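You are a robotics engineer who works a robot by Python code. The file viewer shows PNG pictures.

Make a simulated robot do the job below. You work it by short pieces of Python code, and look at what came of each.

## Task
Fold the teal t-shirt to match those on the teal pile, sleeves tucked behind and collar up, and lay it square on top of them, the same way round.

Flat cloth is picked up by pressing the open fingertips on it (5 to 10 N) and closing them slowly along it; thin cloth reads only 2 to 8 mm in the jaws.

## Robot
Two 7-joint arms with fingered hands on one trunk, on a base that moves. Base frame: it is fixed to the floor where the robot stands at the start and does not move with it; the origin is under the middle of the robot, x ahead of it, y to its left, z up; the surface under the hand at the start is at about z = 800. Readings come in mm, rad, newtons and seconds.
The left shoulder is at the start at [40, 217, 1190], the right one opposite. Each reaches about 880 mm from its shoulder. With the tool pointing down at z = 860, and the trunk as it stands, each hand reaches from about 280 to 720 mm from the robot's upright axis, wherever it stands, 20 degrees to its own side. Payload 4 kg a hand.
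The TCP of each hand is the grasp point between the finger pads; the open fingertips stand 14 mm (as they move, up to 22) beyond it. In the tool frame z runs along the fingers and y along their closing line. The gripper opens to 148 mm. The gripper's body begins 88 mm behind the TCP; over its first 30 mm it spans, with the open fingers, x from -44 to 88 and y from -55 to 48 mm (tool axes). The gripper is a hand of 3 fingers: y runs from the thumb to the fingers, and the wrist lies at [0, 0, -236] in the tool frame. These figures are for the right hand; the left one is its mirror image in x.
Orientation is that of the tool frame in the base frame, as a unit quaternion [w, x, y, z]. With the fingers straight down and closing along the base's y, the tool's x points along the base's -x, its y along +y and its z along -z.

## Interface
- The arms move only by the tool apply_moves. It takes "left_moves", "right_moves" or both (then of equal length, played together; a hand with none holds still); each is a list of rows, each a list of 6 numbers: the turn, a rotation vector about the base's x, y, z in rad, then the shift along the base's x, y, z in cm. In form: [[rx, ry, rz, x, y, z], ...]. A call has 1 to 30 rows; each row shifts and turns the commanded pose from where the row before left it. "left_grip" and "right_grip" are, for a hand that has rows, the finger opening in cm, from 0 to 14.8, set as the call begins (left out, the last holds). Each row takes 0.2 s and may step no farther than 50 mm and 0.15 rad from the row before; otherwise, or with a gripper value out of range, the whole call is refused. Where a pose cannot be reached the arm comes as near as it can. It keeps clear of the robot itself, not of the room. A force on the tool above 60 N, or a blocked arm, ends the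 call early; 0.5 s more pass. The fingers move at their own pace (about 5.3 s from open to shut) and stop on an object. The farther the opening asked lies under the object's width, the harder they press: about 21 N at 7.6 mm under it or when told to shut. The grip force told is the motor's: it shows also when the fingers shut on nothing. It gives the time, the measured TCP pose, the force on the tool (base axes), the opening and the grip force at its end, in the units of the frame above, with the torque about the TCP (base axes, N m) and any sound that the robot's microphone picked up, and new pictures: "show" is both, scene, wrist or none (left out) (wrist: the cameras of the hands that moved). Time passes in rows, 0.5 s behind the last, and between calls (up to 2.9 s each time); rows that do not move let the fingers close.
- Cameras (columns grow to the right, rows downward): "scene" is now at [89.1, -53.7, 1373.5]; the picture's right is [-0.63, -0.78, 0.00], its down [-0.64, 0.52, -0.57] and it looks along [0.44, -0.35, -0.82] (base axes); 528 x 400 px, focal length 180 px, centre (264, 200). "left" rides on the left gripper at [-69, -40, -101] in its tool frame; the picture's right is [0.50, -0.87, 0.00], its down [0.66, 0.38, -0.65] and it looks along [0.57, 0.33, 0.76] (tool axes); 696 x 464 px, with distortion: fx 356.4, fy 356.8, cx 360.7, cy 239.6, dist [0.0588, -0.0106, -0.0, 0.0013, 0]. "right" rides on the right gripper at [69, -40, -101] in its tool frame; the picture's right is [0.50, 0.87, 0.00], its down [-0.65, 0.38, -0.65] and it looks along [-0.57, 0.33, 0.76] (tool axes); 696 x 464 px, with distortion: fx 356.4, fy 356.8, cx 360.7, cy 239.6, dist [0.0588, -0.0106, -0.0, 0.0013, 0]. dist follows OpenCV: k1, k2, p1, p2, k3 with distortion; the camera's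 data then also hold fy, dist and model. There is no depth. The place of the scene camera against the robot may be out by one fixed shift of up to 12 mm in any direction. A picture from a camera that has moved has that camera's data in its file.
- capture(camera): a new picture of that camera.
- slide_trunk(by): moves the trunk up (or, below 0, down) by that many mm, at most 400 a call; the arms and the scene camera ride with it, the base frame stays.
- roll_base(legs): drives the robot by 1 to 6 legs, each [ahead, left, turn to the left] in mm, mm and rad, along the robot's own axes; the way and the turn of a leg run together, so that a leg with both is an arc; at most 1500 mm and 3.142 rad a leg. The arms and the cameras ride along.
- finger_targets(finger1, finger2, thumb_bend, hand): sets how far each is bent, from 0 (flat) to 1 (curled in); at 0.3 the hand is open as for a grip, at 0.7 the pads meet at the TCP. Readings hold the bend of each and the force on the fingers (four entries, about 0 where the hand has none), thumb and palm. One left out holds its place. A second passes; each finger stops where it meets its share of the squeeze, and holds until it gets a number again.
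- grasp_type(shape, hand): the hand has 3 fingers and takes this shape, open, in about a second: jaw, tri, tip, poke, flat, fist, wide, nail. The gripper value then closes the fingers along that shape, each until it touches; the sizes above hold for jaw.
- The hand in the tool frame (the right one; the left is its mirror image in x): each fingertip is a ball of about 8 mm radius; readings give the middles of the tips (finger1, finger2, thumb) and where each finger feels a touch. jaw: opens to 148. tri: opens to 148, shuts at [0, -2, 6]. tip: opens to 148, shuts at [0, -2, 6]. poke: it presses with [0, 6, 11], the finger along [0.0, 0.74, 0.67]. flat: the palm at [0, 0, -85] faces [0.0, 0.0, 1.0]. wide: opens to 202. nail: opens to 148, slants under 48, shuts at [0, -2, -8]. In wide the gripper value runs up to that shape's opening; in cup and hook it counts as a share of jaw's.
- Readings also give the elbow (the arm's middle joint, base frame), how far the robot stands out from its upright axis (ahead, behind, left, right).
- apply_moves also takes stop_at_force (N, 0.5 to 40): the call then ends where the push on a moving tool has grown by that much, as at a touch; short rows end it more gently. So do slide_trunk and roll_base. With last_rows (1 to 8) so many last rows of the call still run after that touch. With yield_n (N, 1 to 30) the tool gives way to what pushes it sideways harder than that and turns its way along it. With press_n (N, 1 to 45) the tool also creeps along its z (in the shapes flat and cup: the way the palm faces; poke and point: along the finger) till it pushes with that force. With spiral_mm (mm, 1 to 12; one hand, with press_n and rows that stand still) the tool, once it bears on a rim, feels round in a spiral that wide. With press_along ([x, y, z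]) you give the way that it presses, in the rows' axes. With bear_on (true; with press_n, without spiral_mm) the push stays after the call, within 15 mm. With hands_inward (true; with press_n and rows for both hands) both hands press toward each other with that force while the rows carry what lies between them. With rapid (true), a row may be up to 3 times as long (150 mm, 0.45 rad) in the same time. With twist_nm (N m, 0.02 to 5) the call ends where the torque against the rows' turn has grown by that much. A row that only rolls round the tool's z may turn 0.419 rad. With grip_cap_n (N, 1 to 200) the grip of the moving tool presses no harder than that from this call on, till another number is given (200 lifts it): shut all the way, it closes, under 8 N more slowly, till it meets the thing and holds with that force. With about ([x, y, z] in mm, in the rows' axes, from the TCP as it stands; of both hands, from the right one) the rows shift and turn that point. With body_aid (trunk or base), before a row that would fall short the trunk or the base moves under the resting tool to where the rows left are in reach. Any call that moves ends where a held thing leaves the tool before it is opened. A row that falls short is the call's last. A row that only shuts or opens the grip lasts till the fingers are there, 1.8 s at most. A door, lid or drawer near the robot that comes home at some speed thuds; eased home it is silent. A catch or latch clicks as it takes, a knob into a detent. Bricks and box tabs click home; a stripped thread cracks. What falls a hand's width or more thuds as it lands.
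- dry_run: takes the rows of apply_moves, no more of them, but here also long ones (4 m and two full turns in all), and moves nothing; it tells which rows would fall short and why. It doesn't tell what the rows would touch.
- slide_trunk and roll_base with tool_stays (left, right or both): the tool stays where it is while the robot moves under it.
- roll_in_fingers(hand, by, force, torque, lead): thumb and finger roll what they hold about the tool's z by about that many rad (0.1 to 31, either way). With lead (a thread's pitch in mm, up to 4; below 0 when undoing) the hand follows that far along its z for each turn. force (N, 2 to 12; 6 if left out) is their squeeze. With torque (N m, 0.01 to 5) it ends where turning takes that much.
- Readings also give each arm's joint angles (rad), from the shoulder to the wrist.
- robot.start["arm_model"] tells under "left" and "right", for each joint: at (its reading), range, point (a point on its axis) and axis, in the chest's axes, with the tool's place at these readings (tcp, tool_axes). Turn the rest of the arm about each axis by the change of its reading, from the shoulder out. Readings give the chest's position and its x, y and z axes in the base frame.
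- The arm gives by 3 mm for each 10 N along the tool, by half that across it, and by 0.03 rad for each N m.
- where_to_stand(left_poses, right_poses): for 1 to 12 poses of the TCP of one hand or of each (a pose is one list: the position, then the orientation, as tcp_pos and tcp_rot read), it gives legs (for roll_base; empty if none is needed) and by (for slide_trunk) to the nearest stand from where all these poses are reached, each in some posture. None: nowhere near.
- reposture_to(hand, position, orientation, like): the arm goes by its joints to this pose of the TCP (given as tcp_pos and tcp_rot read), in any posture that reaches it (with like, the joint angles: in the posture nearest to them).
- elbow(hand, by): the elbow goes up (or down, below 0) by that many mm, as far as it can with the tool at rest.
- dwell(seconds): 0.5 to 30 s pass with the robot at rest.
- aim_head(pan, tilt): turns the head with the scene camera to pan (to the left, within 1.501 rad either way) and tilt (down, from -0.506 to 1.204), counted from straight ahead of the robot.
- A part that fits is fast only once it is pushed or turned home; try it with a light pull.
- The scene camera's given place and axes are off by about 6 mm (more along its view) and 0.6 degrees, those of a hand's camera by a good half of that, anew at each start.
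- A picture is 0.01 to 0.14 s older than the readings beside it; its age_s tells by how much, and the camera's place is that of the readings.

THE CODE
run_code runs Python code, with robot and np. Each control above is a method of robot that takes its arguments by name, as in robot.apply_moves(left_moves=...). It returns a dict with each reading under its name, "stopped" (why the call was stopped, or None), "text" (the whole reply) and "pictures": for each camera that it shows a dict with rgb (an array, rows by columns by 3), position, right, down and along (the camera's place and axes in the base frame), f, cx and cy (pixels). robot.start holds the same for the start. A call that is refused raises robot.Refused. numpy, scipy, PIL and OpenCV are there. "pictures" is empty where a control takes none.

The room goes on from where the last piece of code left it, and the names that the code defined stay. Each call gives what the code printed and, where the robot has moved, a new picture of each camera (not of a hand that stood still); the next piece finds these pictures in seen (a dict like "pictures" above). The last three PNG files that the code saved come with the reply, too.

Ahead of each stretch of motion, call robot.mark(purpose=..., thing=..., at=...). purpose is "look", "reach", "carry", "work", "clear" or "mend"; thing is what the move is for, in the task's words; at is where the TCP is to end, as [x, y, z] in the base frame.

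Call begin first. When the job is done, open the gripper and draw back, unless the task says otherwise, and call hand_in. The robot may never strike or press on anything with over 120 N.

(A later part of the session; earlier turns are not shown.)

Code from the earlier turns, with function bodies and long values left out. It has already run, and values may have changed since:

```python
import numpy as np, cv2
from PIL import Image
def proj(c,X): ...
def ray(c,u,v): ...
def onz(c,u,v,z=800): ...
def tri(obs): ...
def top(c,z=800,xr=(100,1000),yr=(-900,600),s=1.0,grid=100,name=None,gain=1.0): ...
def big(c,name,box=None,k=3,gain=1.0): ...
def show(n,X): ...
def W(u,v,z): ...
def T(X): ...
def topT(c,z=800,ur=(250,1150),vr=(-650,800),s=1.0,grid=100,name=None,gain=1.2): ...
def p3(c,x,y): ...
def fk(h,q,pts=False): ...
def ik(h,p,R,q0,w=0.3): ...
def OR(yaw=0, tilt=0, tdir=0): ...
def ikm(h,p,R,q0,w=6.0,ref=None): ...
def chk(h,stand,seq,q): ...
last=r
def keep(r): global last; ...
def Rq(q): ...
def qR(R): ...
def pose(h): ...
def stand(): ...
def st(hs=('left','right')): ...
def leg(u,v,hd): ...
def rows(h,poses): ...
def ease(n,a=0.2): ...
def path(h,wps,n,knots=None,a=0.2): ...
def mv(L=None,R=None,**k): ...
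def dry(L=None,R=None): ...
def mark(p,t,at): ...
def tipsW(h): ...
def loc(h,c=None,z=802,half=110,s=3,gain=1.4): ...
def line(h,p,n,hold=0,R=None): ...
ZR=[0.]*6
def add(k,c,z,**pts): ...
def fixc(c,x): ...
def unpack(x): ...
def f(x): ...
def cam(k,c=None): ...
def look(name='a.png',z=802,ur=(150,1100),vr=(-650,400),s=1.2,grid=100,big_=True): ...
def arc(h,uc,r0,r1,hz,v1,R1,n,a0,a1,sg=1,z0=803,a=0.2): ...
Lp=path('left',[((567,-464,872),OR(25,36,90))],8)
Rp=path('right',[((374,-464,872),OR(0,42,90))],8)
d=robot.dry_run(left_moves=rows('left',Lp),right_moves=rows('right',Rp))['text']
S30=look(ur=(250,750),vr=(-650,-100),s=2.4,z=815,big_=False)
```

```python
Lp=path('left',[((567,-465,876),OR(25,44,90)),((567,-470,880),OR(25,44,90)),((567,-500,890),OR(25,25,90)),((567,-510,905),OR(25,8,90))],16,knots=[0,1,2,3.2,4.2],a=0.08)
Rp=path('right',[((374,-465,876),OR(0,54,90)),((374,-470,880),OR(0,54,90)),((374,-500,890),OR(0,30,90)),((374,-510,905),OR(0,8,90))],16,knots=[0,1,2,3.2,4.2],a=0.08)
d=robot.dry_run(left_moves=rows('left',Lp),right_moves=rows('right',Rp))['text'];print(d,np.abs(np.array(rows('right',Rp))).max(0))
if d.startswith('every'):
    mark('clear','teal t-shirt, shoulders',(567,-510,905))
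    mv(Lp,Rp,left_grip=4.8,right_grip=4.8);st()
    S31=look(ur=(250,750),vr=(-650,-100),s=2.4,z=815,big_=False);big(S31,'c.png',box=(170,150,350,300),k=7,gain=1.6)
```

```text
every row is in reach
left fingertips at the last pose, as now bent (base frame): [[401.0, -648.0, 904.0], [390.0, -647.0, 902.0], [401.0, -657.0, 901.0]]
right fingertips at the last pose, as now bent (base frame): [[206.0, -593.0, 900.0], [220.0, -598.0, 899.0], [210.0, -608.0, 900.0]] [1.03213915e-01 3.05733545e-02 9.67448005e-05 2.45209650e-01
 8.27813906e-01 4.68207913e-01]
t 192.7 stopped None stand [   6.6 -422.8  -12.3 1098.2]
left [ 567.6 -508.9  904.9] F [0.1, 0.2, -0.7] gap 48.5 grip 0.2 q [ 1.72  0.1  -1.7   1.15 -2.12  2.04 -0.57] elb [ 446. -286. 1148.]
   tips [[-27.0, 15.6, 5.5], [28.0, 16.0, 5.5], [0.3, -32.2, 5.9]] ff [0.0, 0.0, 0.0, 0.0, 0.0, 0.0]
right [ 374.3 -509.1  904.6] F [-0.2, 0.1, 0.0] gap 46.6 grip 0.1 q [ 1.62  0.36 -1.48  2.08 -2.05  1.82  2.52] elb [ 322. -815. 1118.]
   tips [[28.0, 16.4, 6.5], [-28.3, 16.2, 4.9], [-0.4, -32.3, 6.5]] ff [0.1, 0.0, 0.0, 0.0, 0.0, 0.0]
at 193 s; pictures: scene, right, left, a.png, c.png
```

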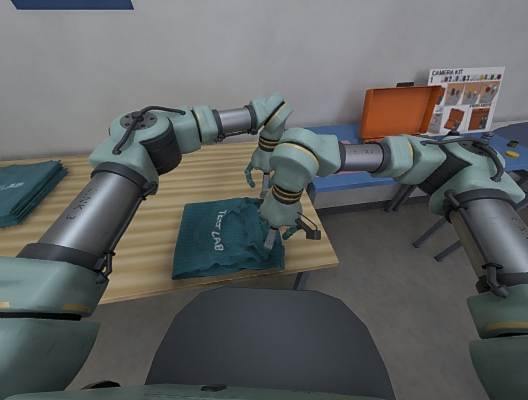

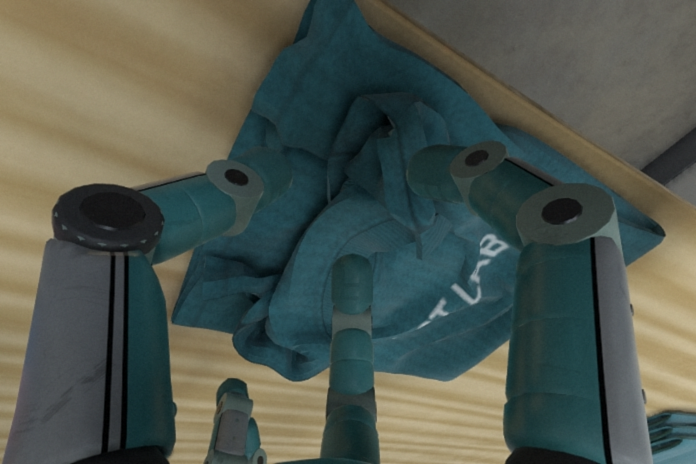

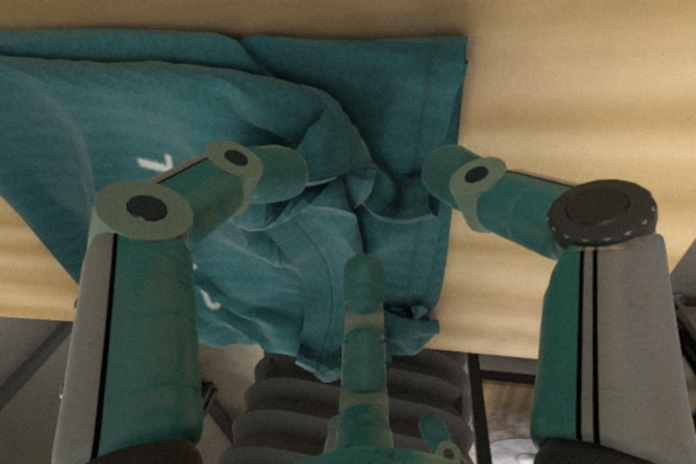

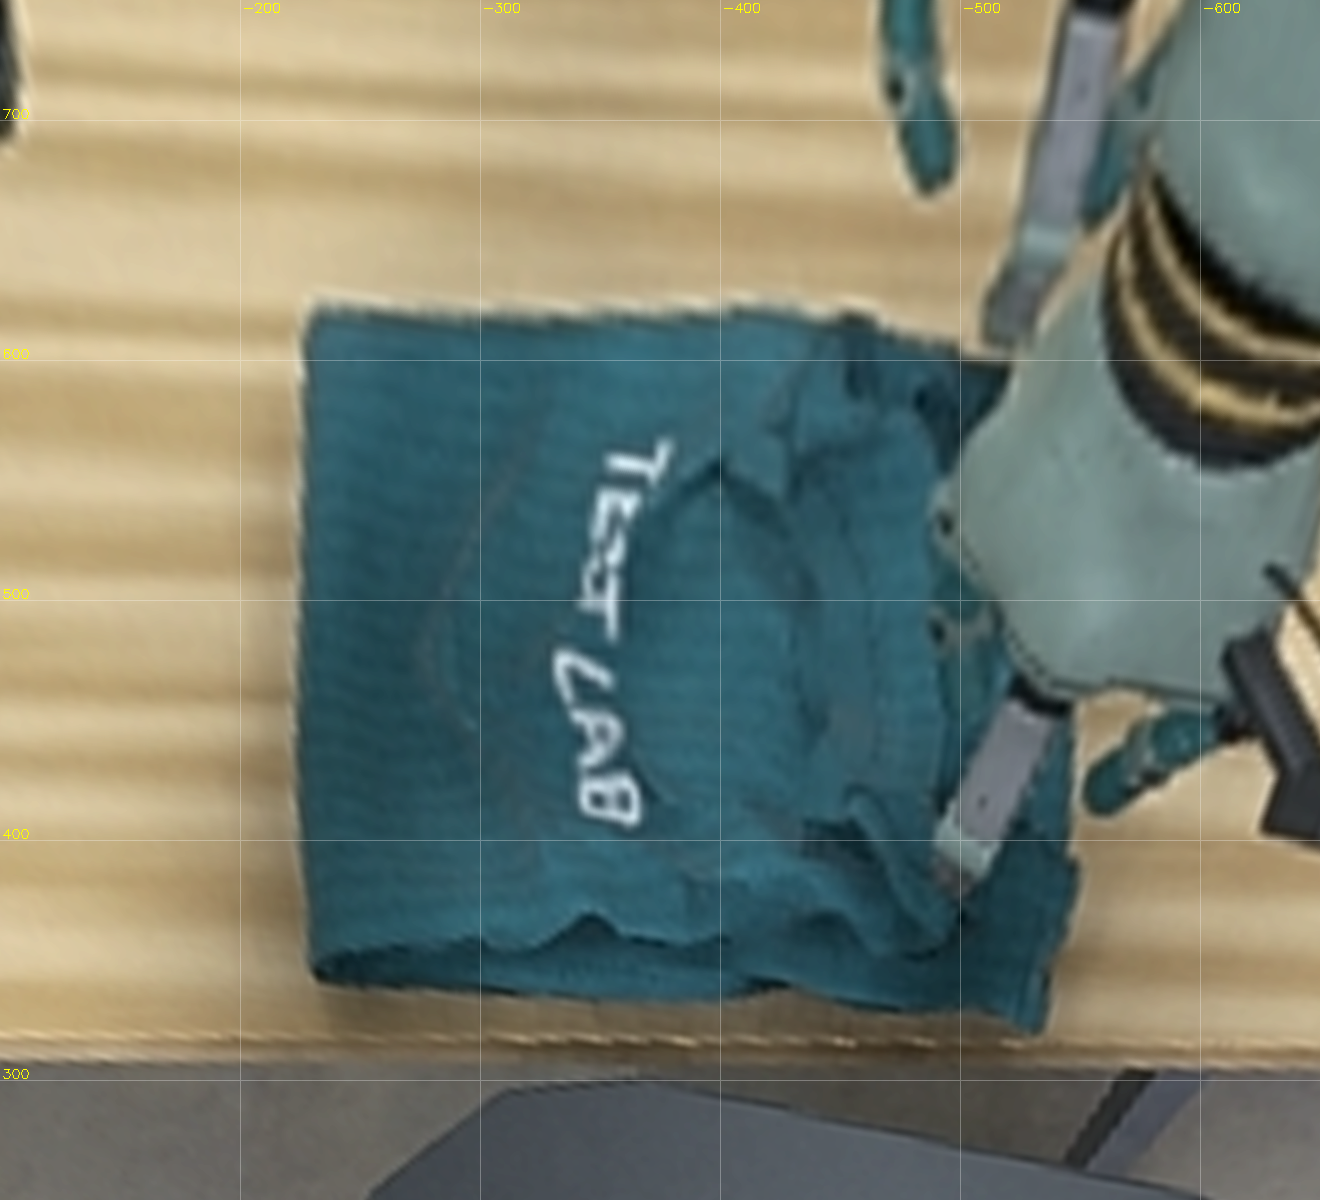

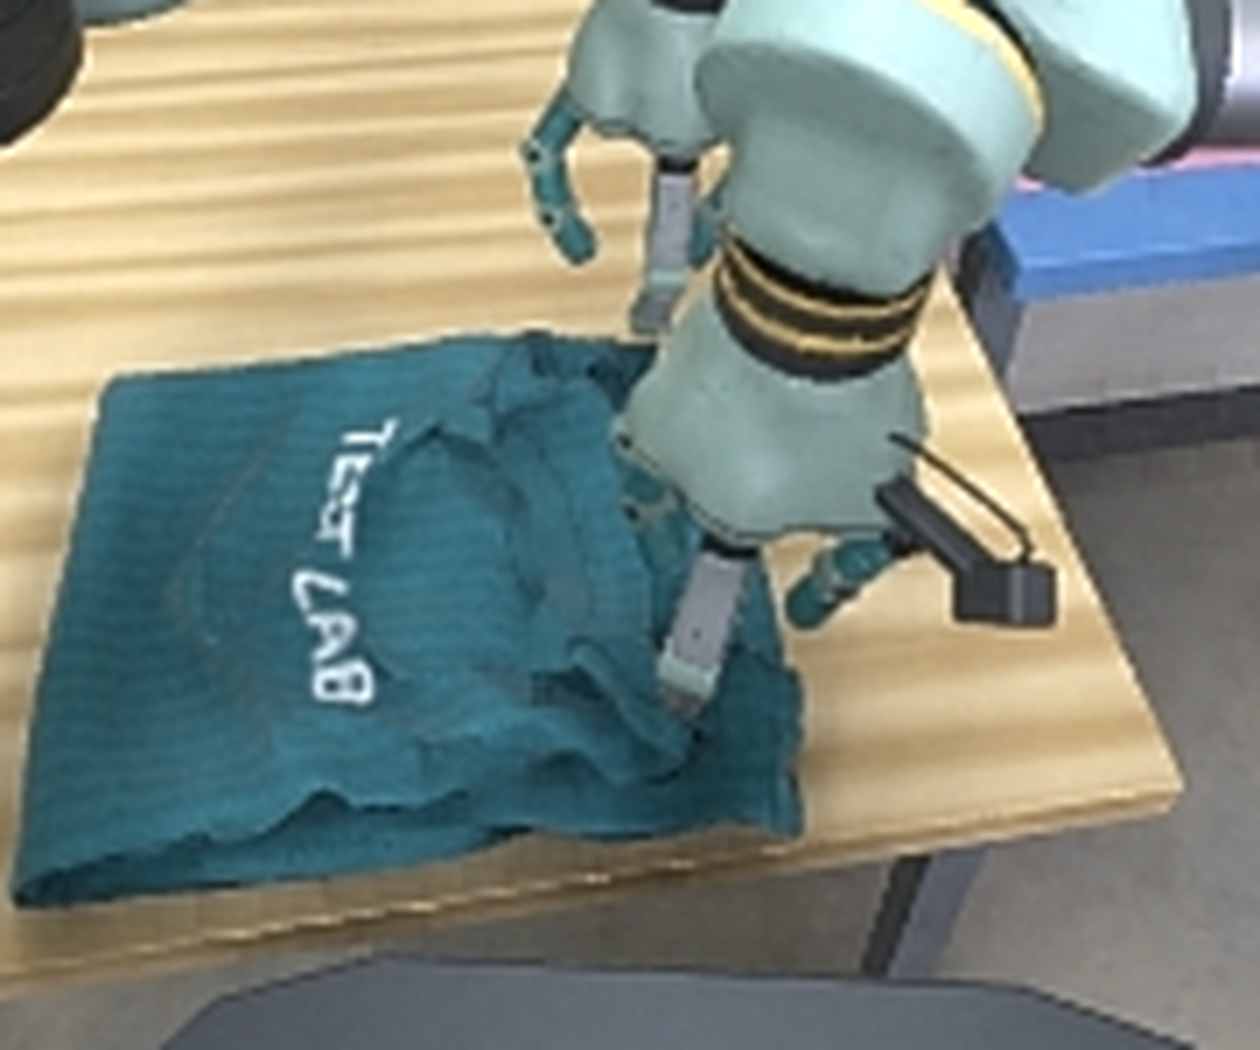

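```python
cl=robot.capture(camera='left')['pictures']['left'];cr=robot.capture(camera='right')['pictures']['right']
big(cl,'a.png',box=(150,50,500,400),k=4,gain=2.1);big(cr,'b.png',box=(200,60,540,400),k=4,gain=2.1)
a=topT(cam('left',cl),z=838,ur=(330,630),vr=(-570,-350),s=3.5,grid=50,gain=2.0);b=topT(cam('right',cr),z=838,ur=(330,630),vr=(-570,-350),s=3.5,grid=50,gain=2.0)
Image.fromarray(np.hstack([a,b])).save('c.png')
```

```text
at 193 s; pictures: a.png, b.png, c.png
```

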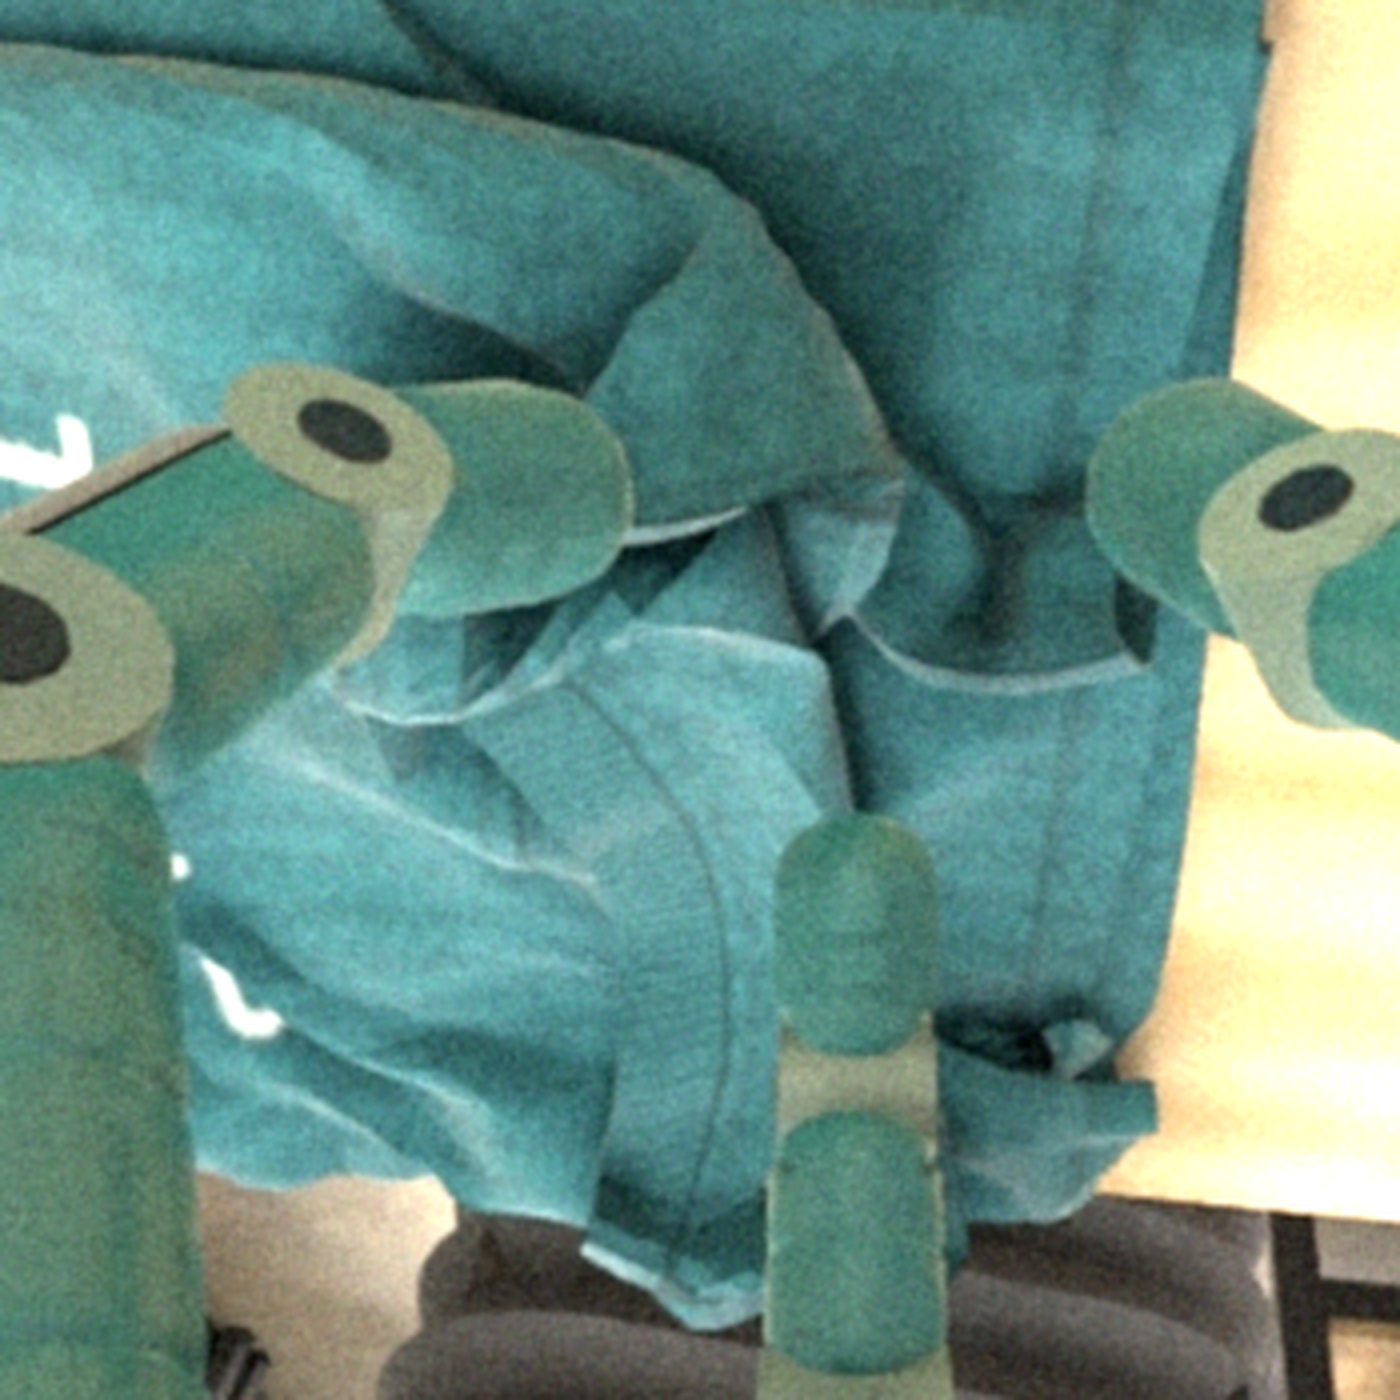

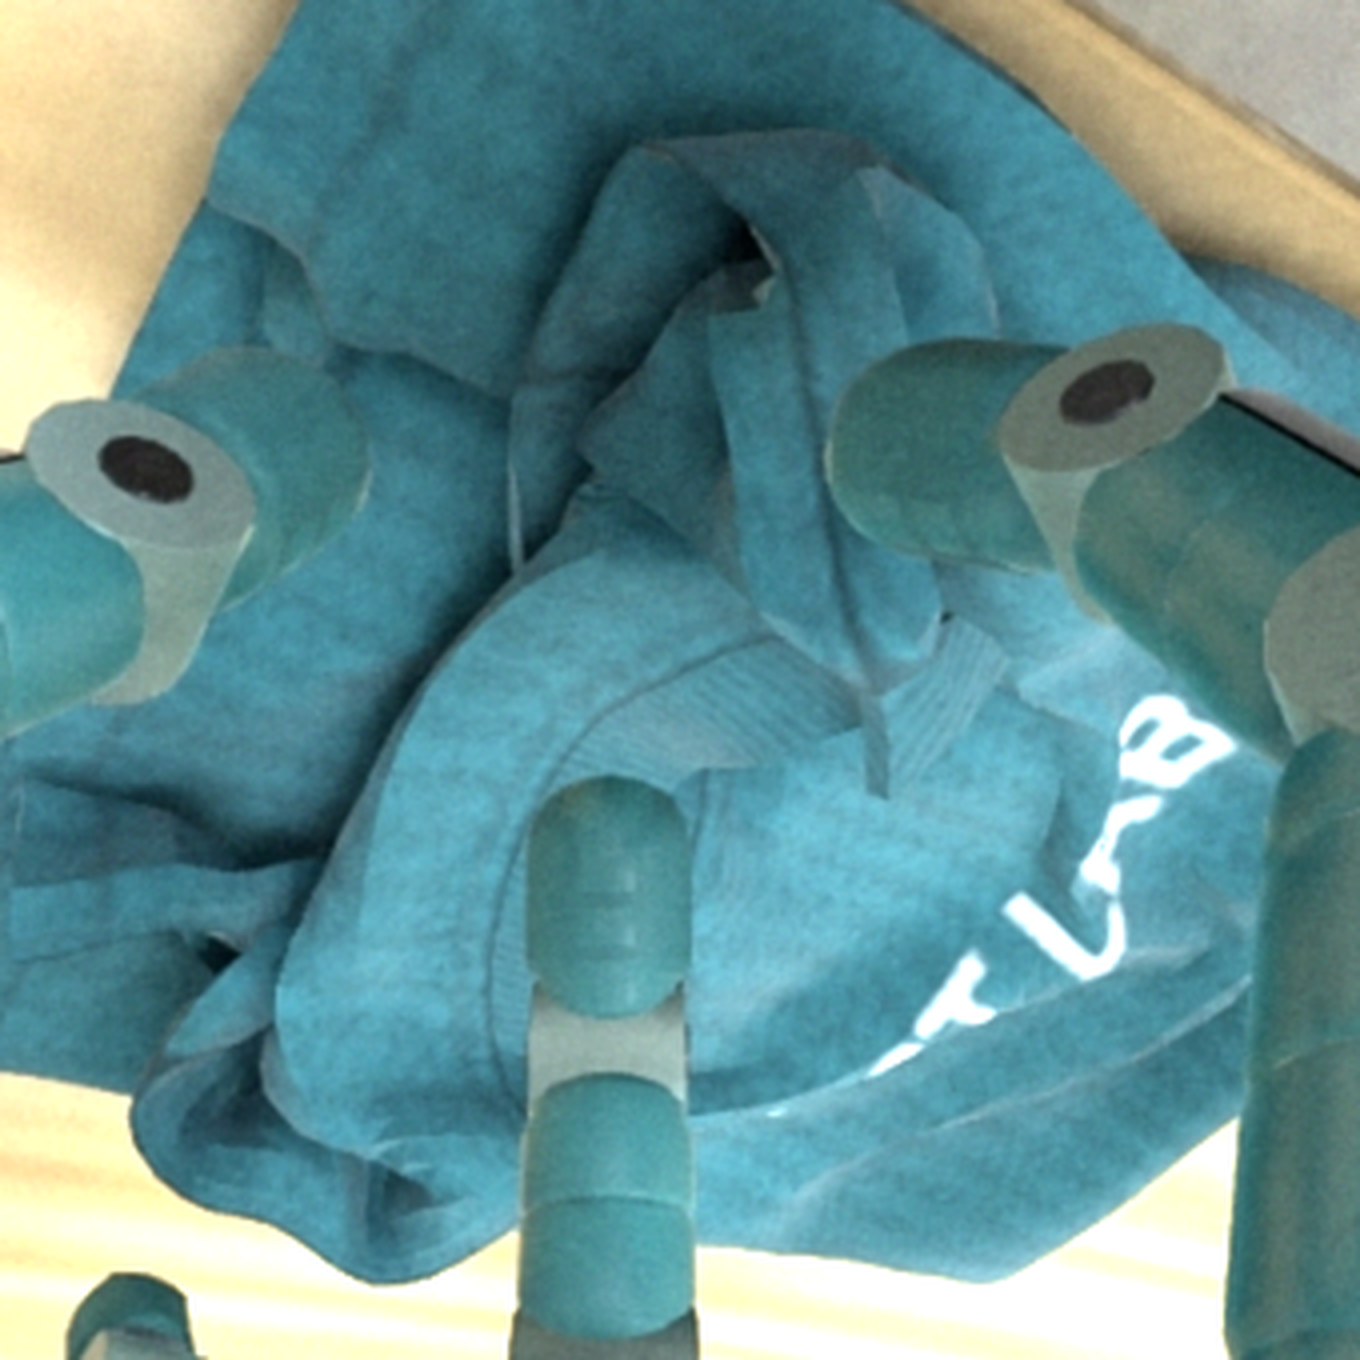

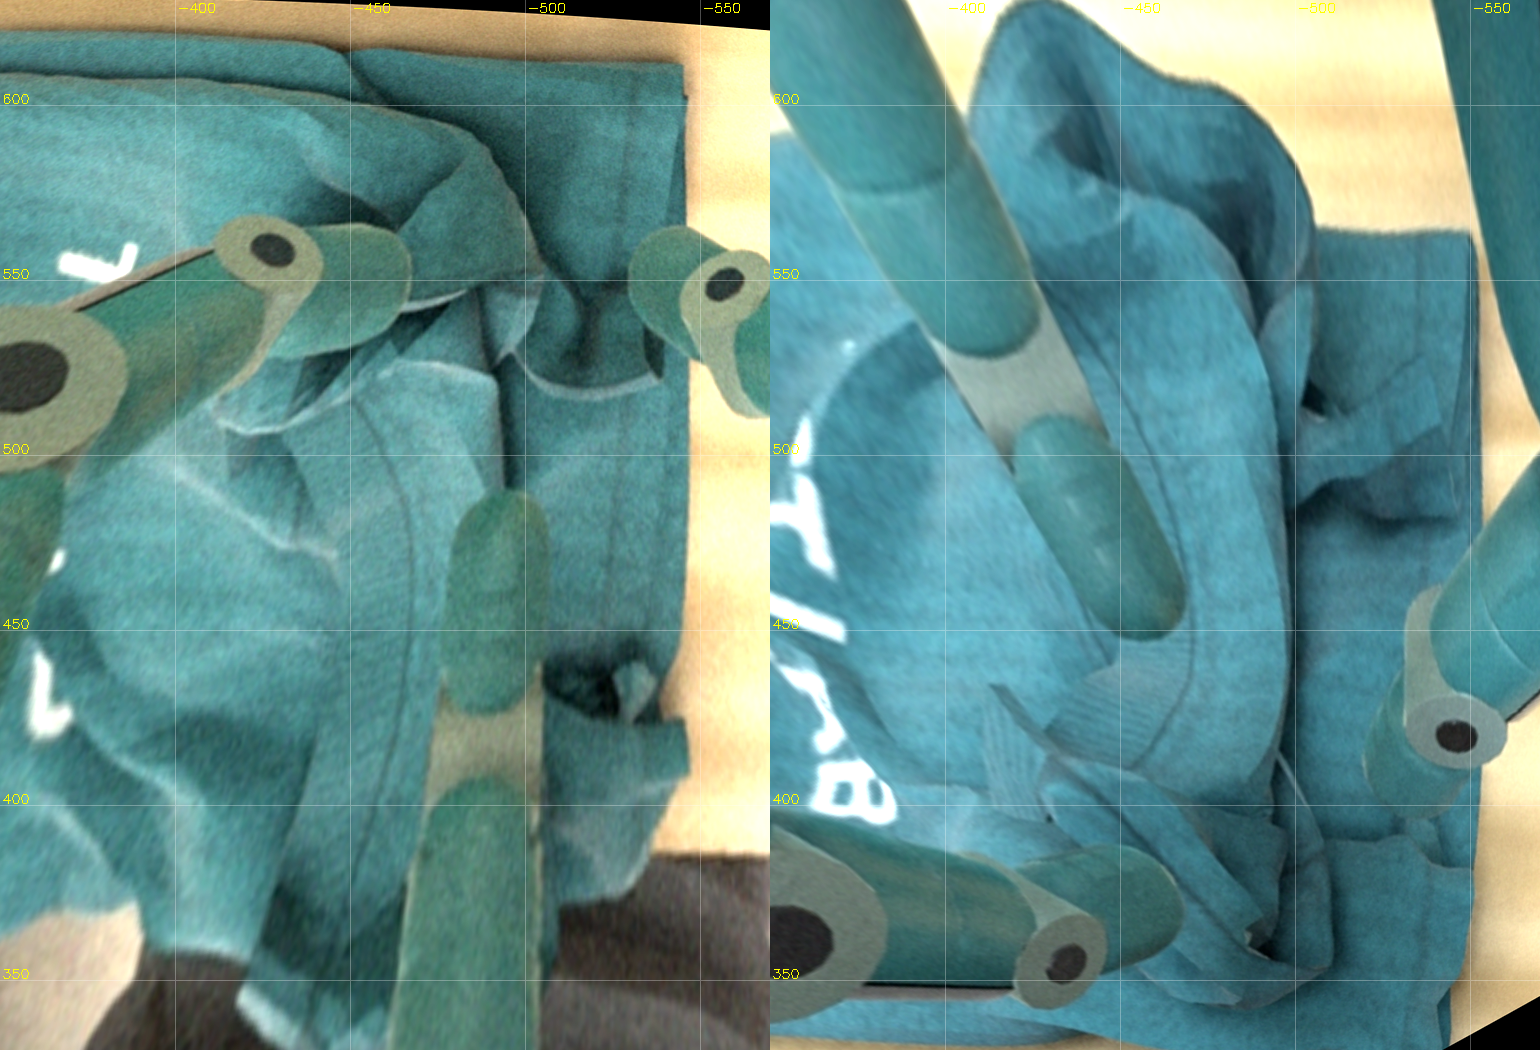

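```python
st(['left','right'])
```

```text
t 192.7 stopped None stand [   6.6 -422.8  -12.3 1098.2]
left [ 567.6 -508.9  904.9] F [0.1, 0.2, -0.7] gap 48.5 grip 0.2 q [ 1.72  0.1  -1.7   1.15 -2.12  2.04 -0.57] elb [ 446. -286. 1148.]
   tips [[-27.0, 15.6, 5.5], [28.0, 16.0, 5.5], [0.3, -32.2, 5.9]] ff [0.0, 0.0, 0.0, 0.0, 0.0, 0.0]
right [ 374.3 -509.1  904.6] F [-0.2, 0.1, 0.0] gap 46.6 grip 0.1 q [ 1.62  0.36 -1.48  2.08 -2.05  1.82  2.52] elb [ 322. -815. 1118.]
   tips [[28.0, 16.4, 6.5], [-28.3, 16.2, 4.9], [-0.4, -32.3, 6.5]] ff [0.1, 0.0, 0.0, 0.0, 0.0, 0.0]
at 193 s; pictures: none, as the robot has not moved
```

```python
cl=robot.capture(camera='left')['pictures']['left']
cr=robot.capture(camera='right')['pictures']['right']
S=robot.capture(camera='scene')['pictures']['scene']
big(cl,'l.png',k=2,gain=1.4);big(cr,'r.png',k=2,gain=1.4);big(S,'s.png',k=3,gain=1.3)
for k,c in (('left',cl),('right',cr),('scene',S)): print(k,np.round(T(cam(k,c)['position'])))
```

```text
left [ 648. -529. 1005.]
right [ 303. -562. 1000.]
scene [ 121. -446. 1307.]
at 193 s; pictures: l.png, r.png, s.png
```

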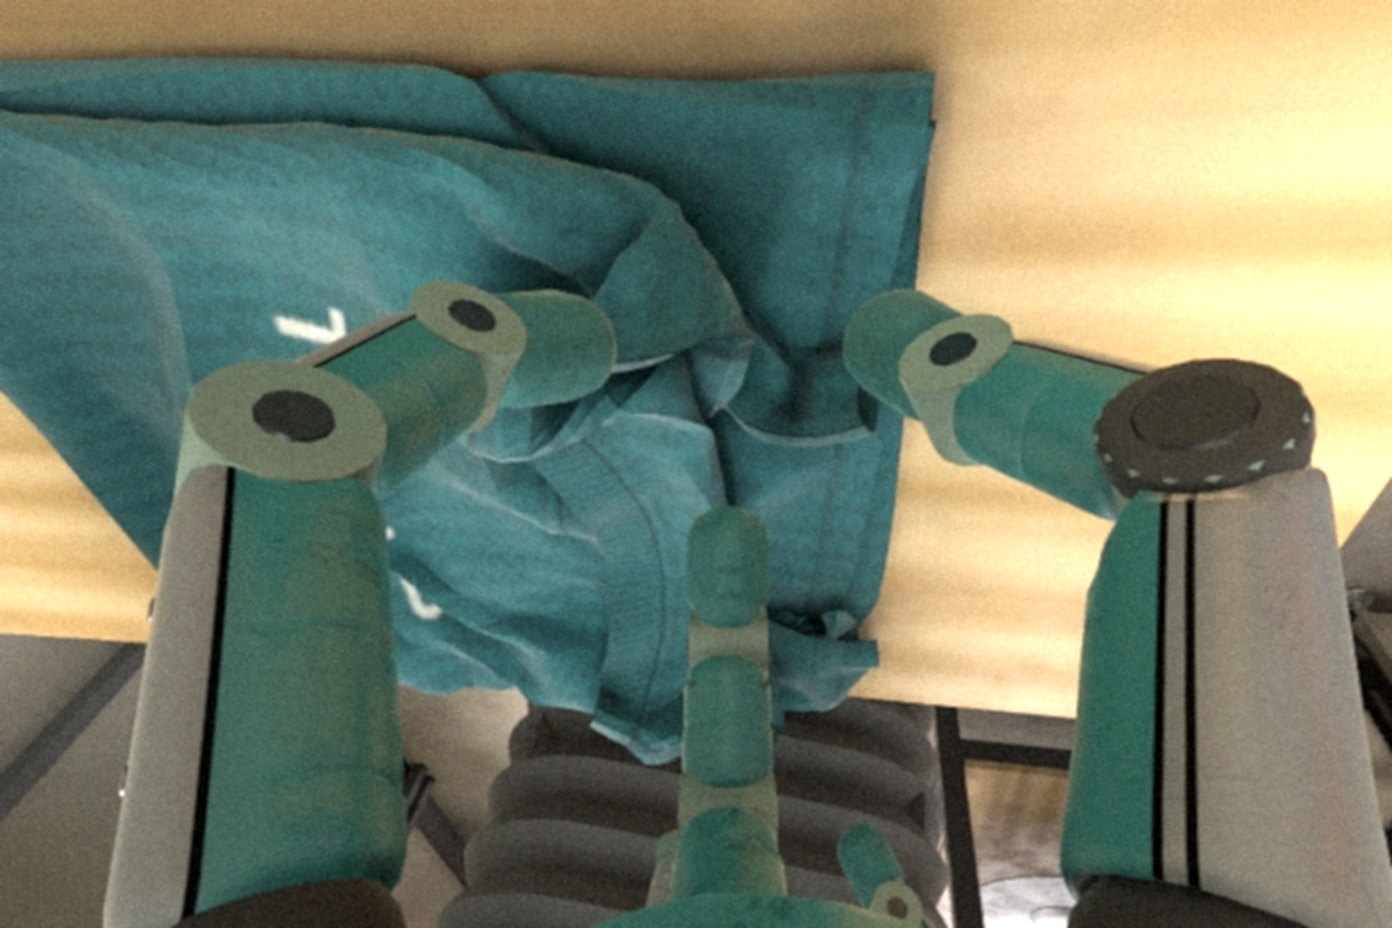

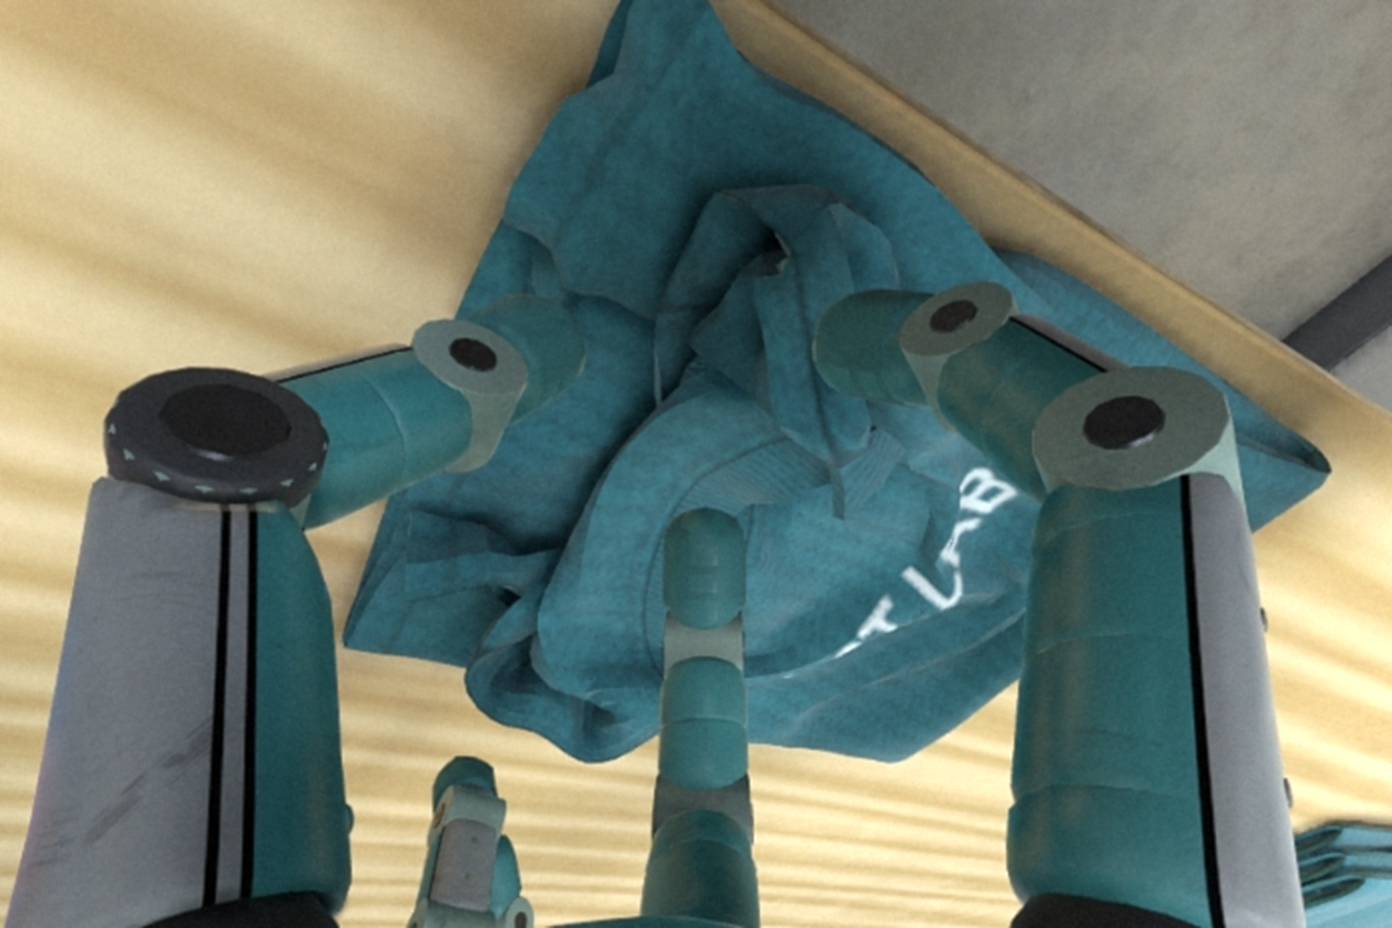

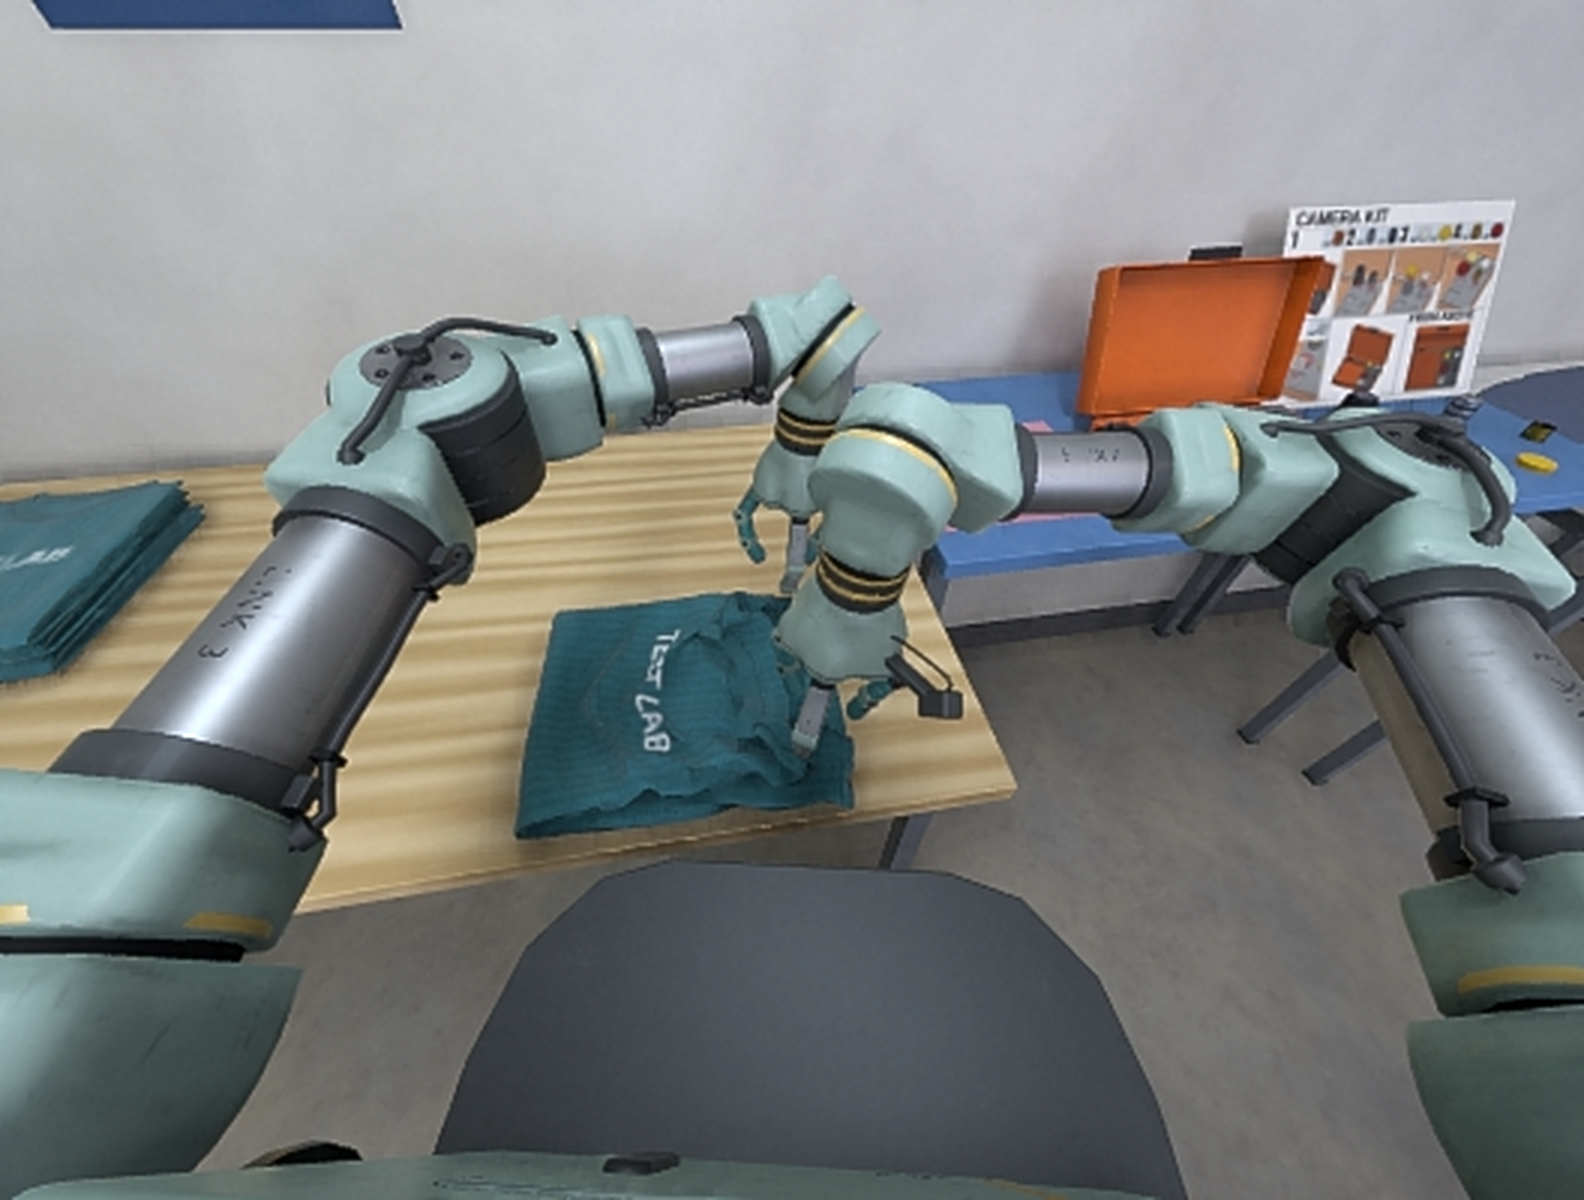

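```python
A=topT(cam('left',cl),z=842,ur=(310,640),vr=(-580,-330),s=3,grid=50,gain=1.7)
B=topT(cam('right',cr),z=842,ur=(310,640),vr=(-580,-330),s=3,grid=50,gain=1.9)
Image.fromarray(np.hstack([A,B])).save('a.png')
big(S,'s.png',box=(160,180,300,290),k=10,gain=1.7)
big(cr,'r.png',box=(220,60,540,400),k=4,gain=2.0)
```

```text
at 193 s; pictures: a.png, s.png, r.png
```

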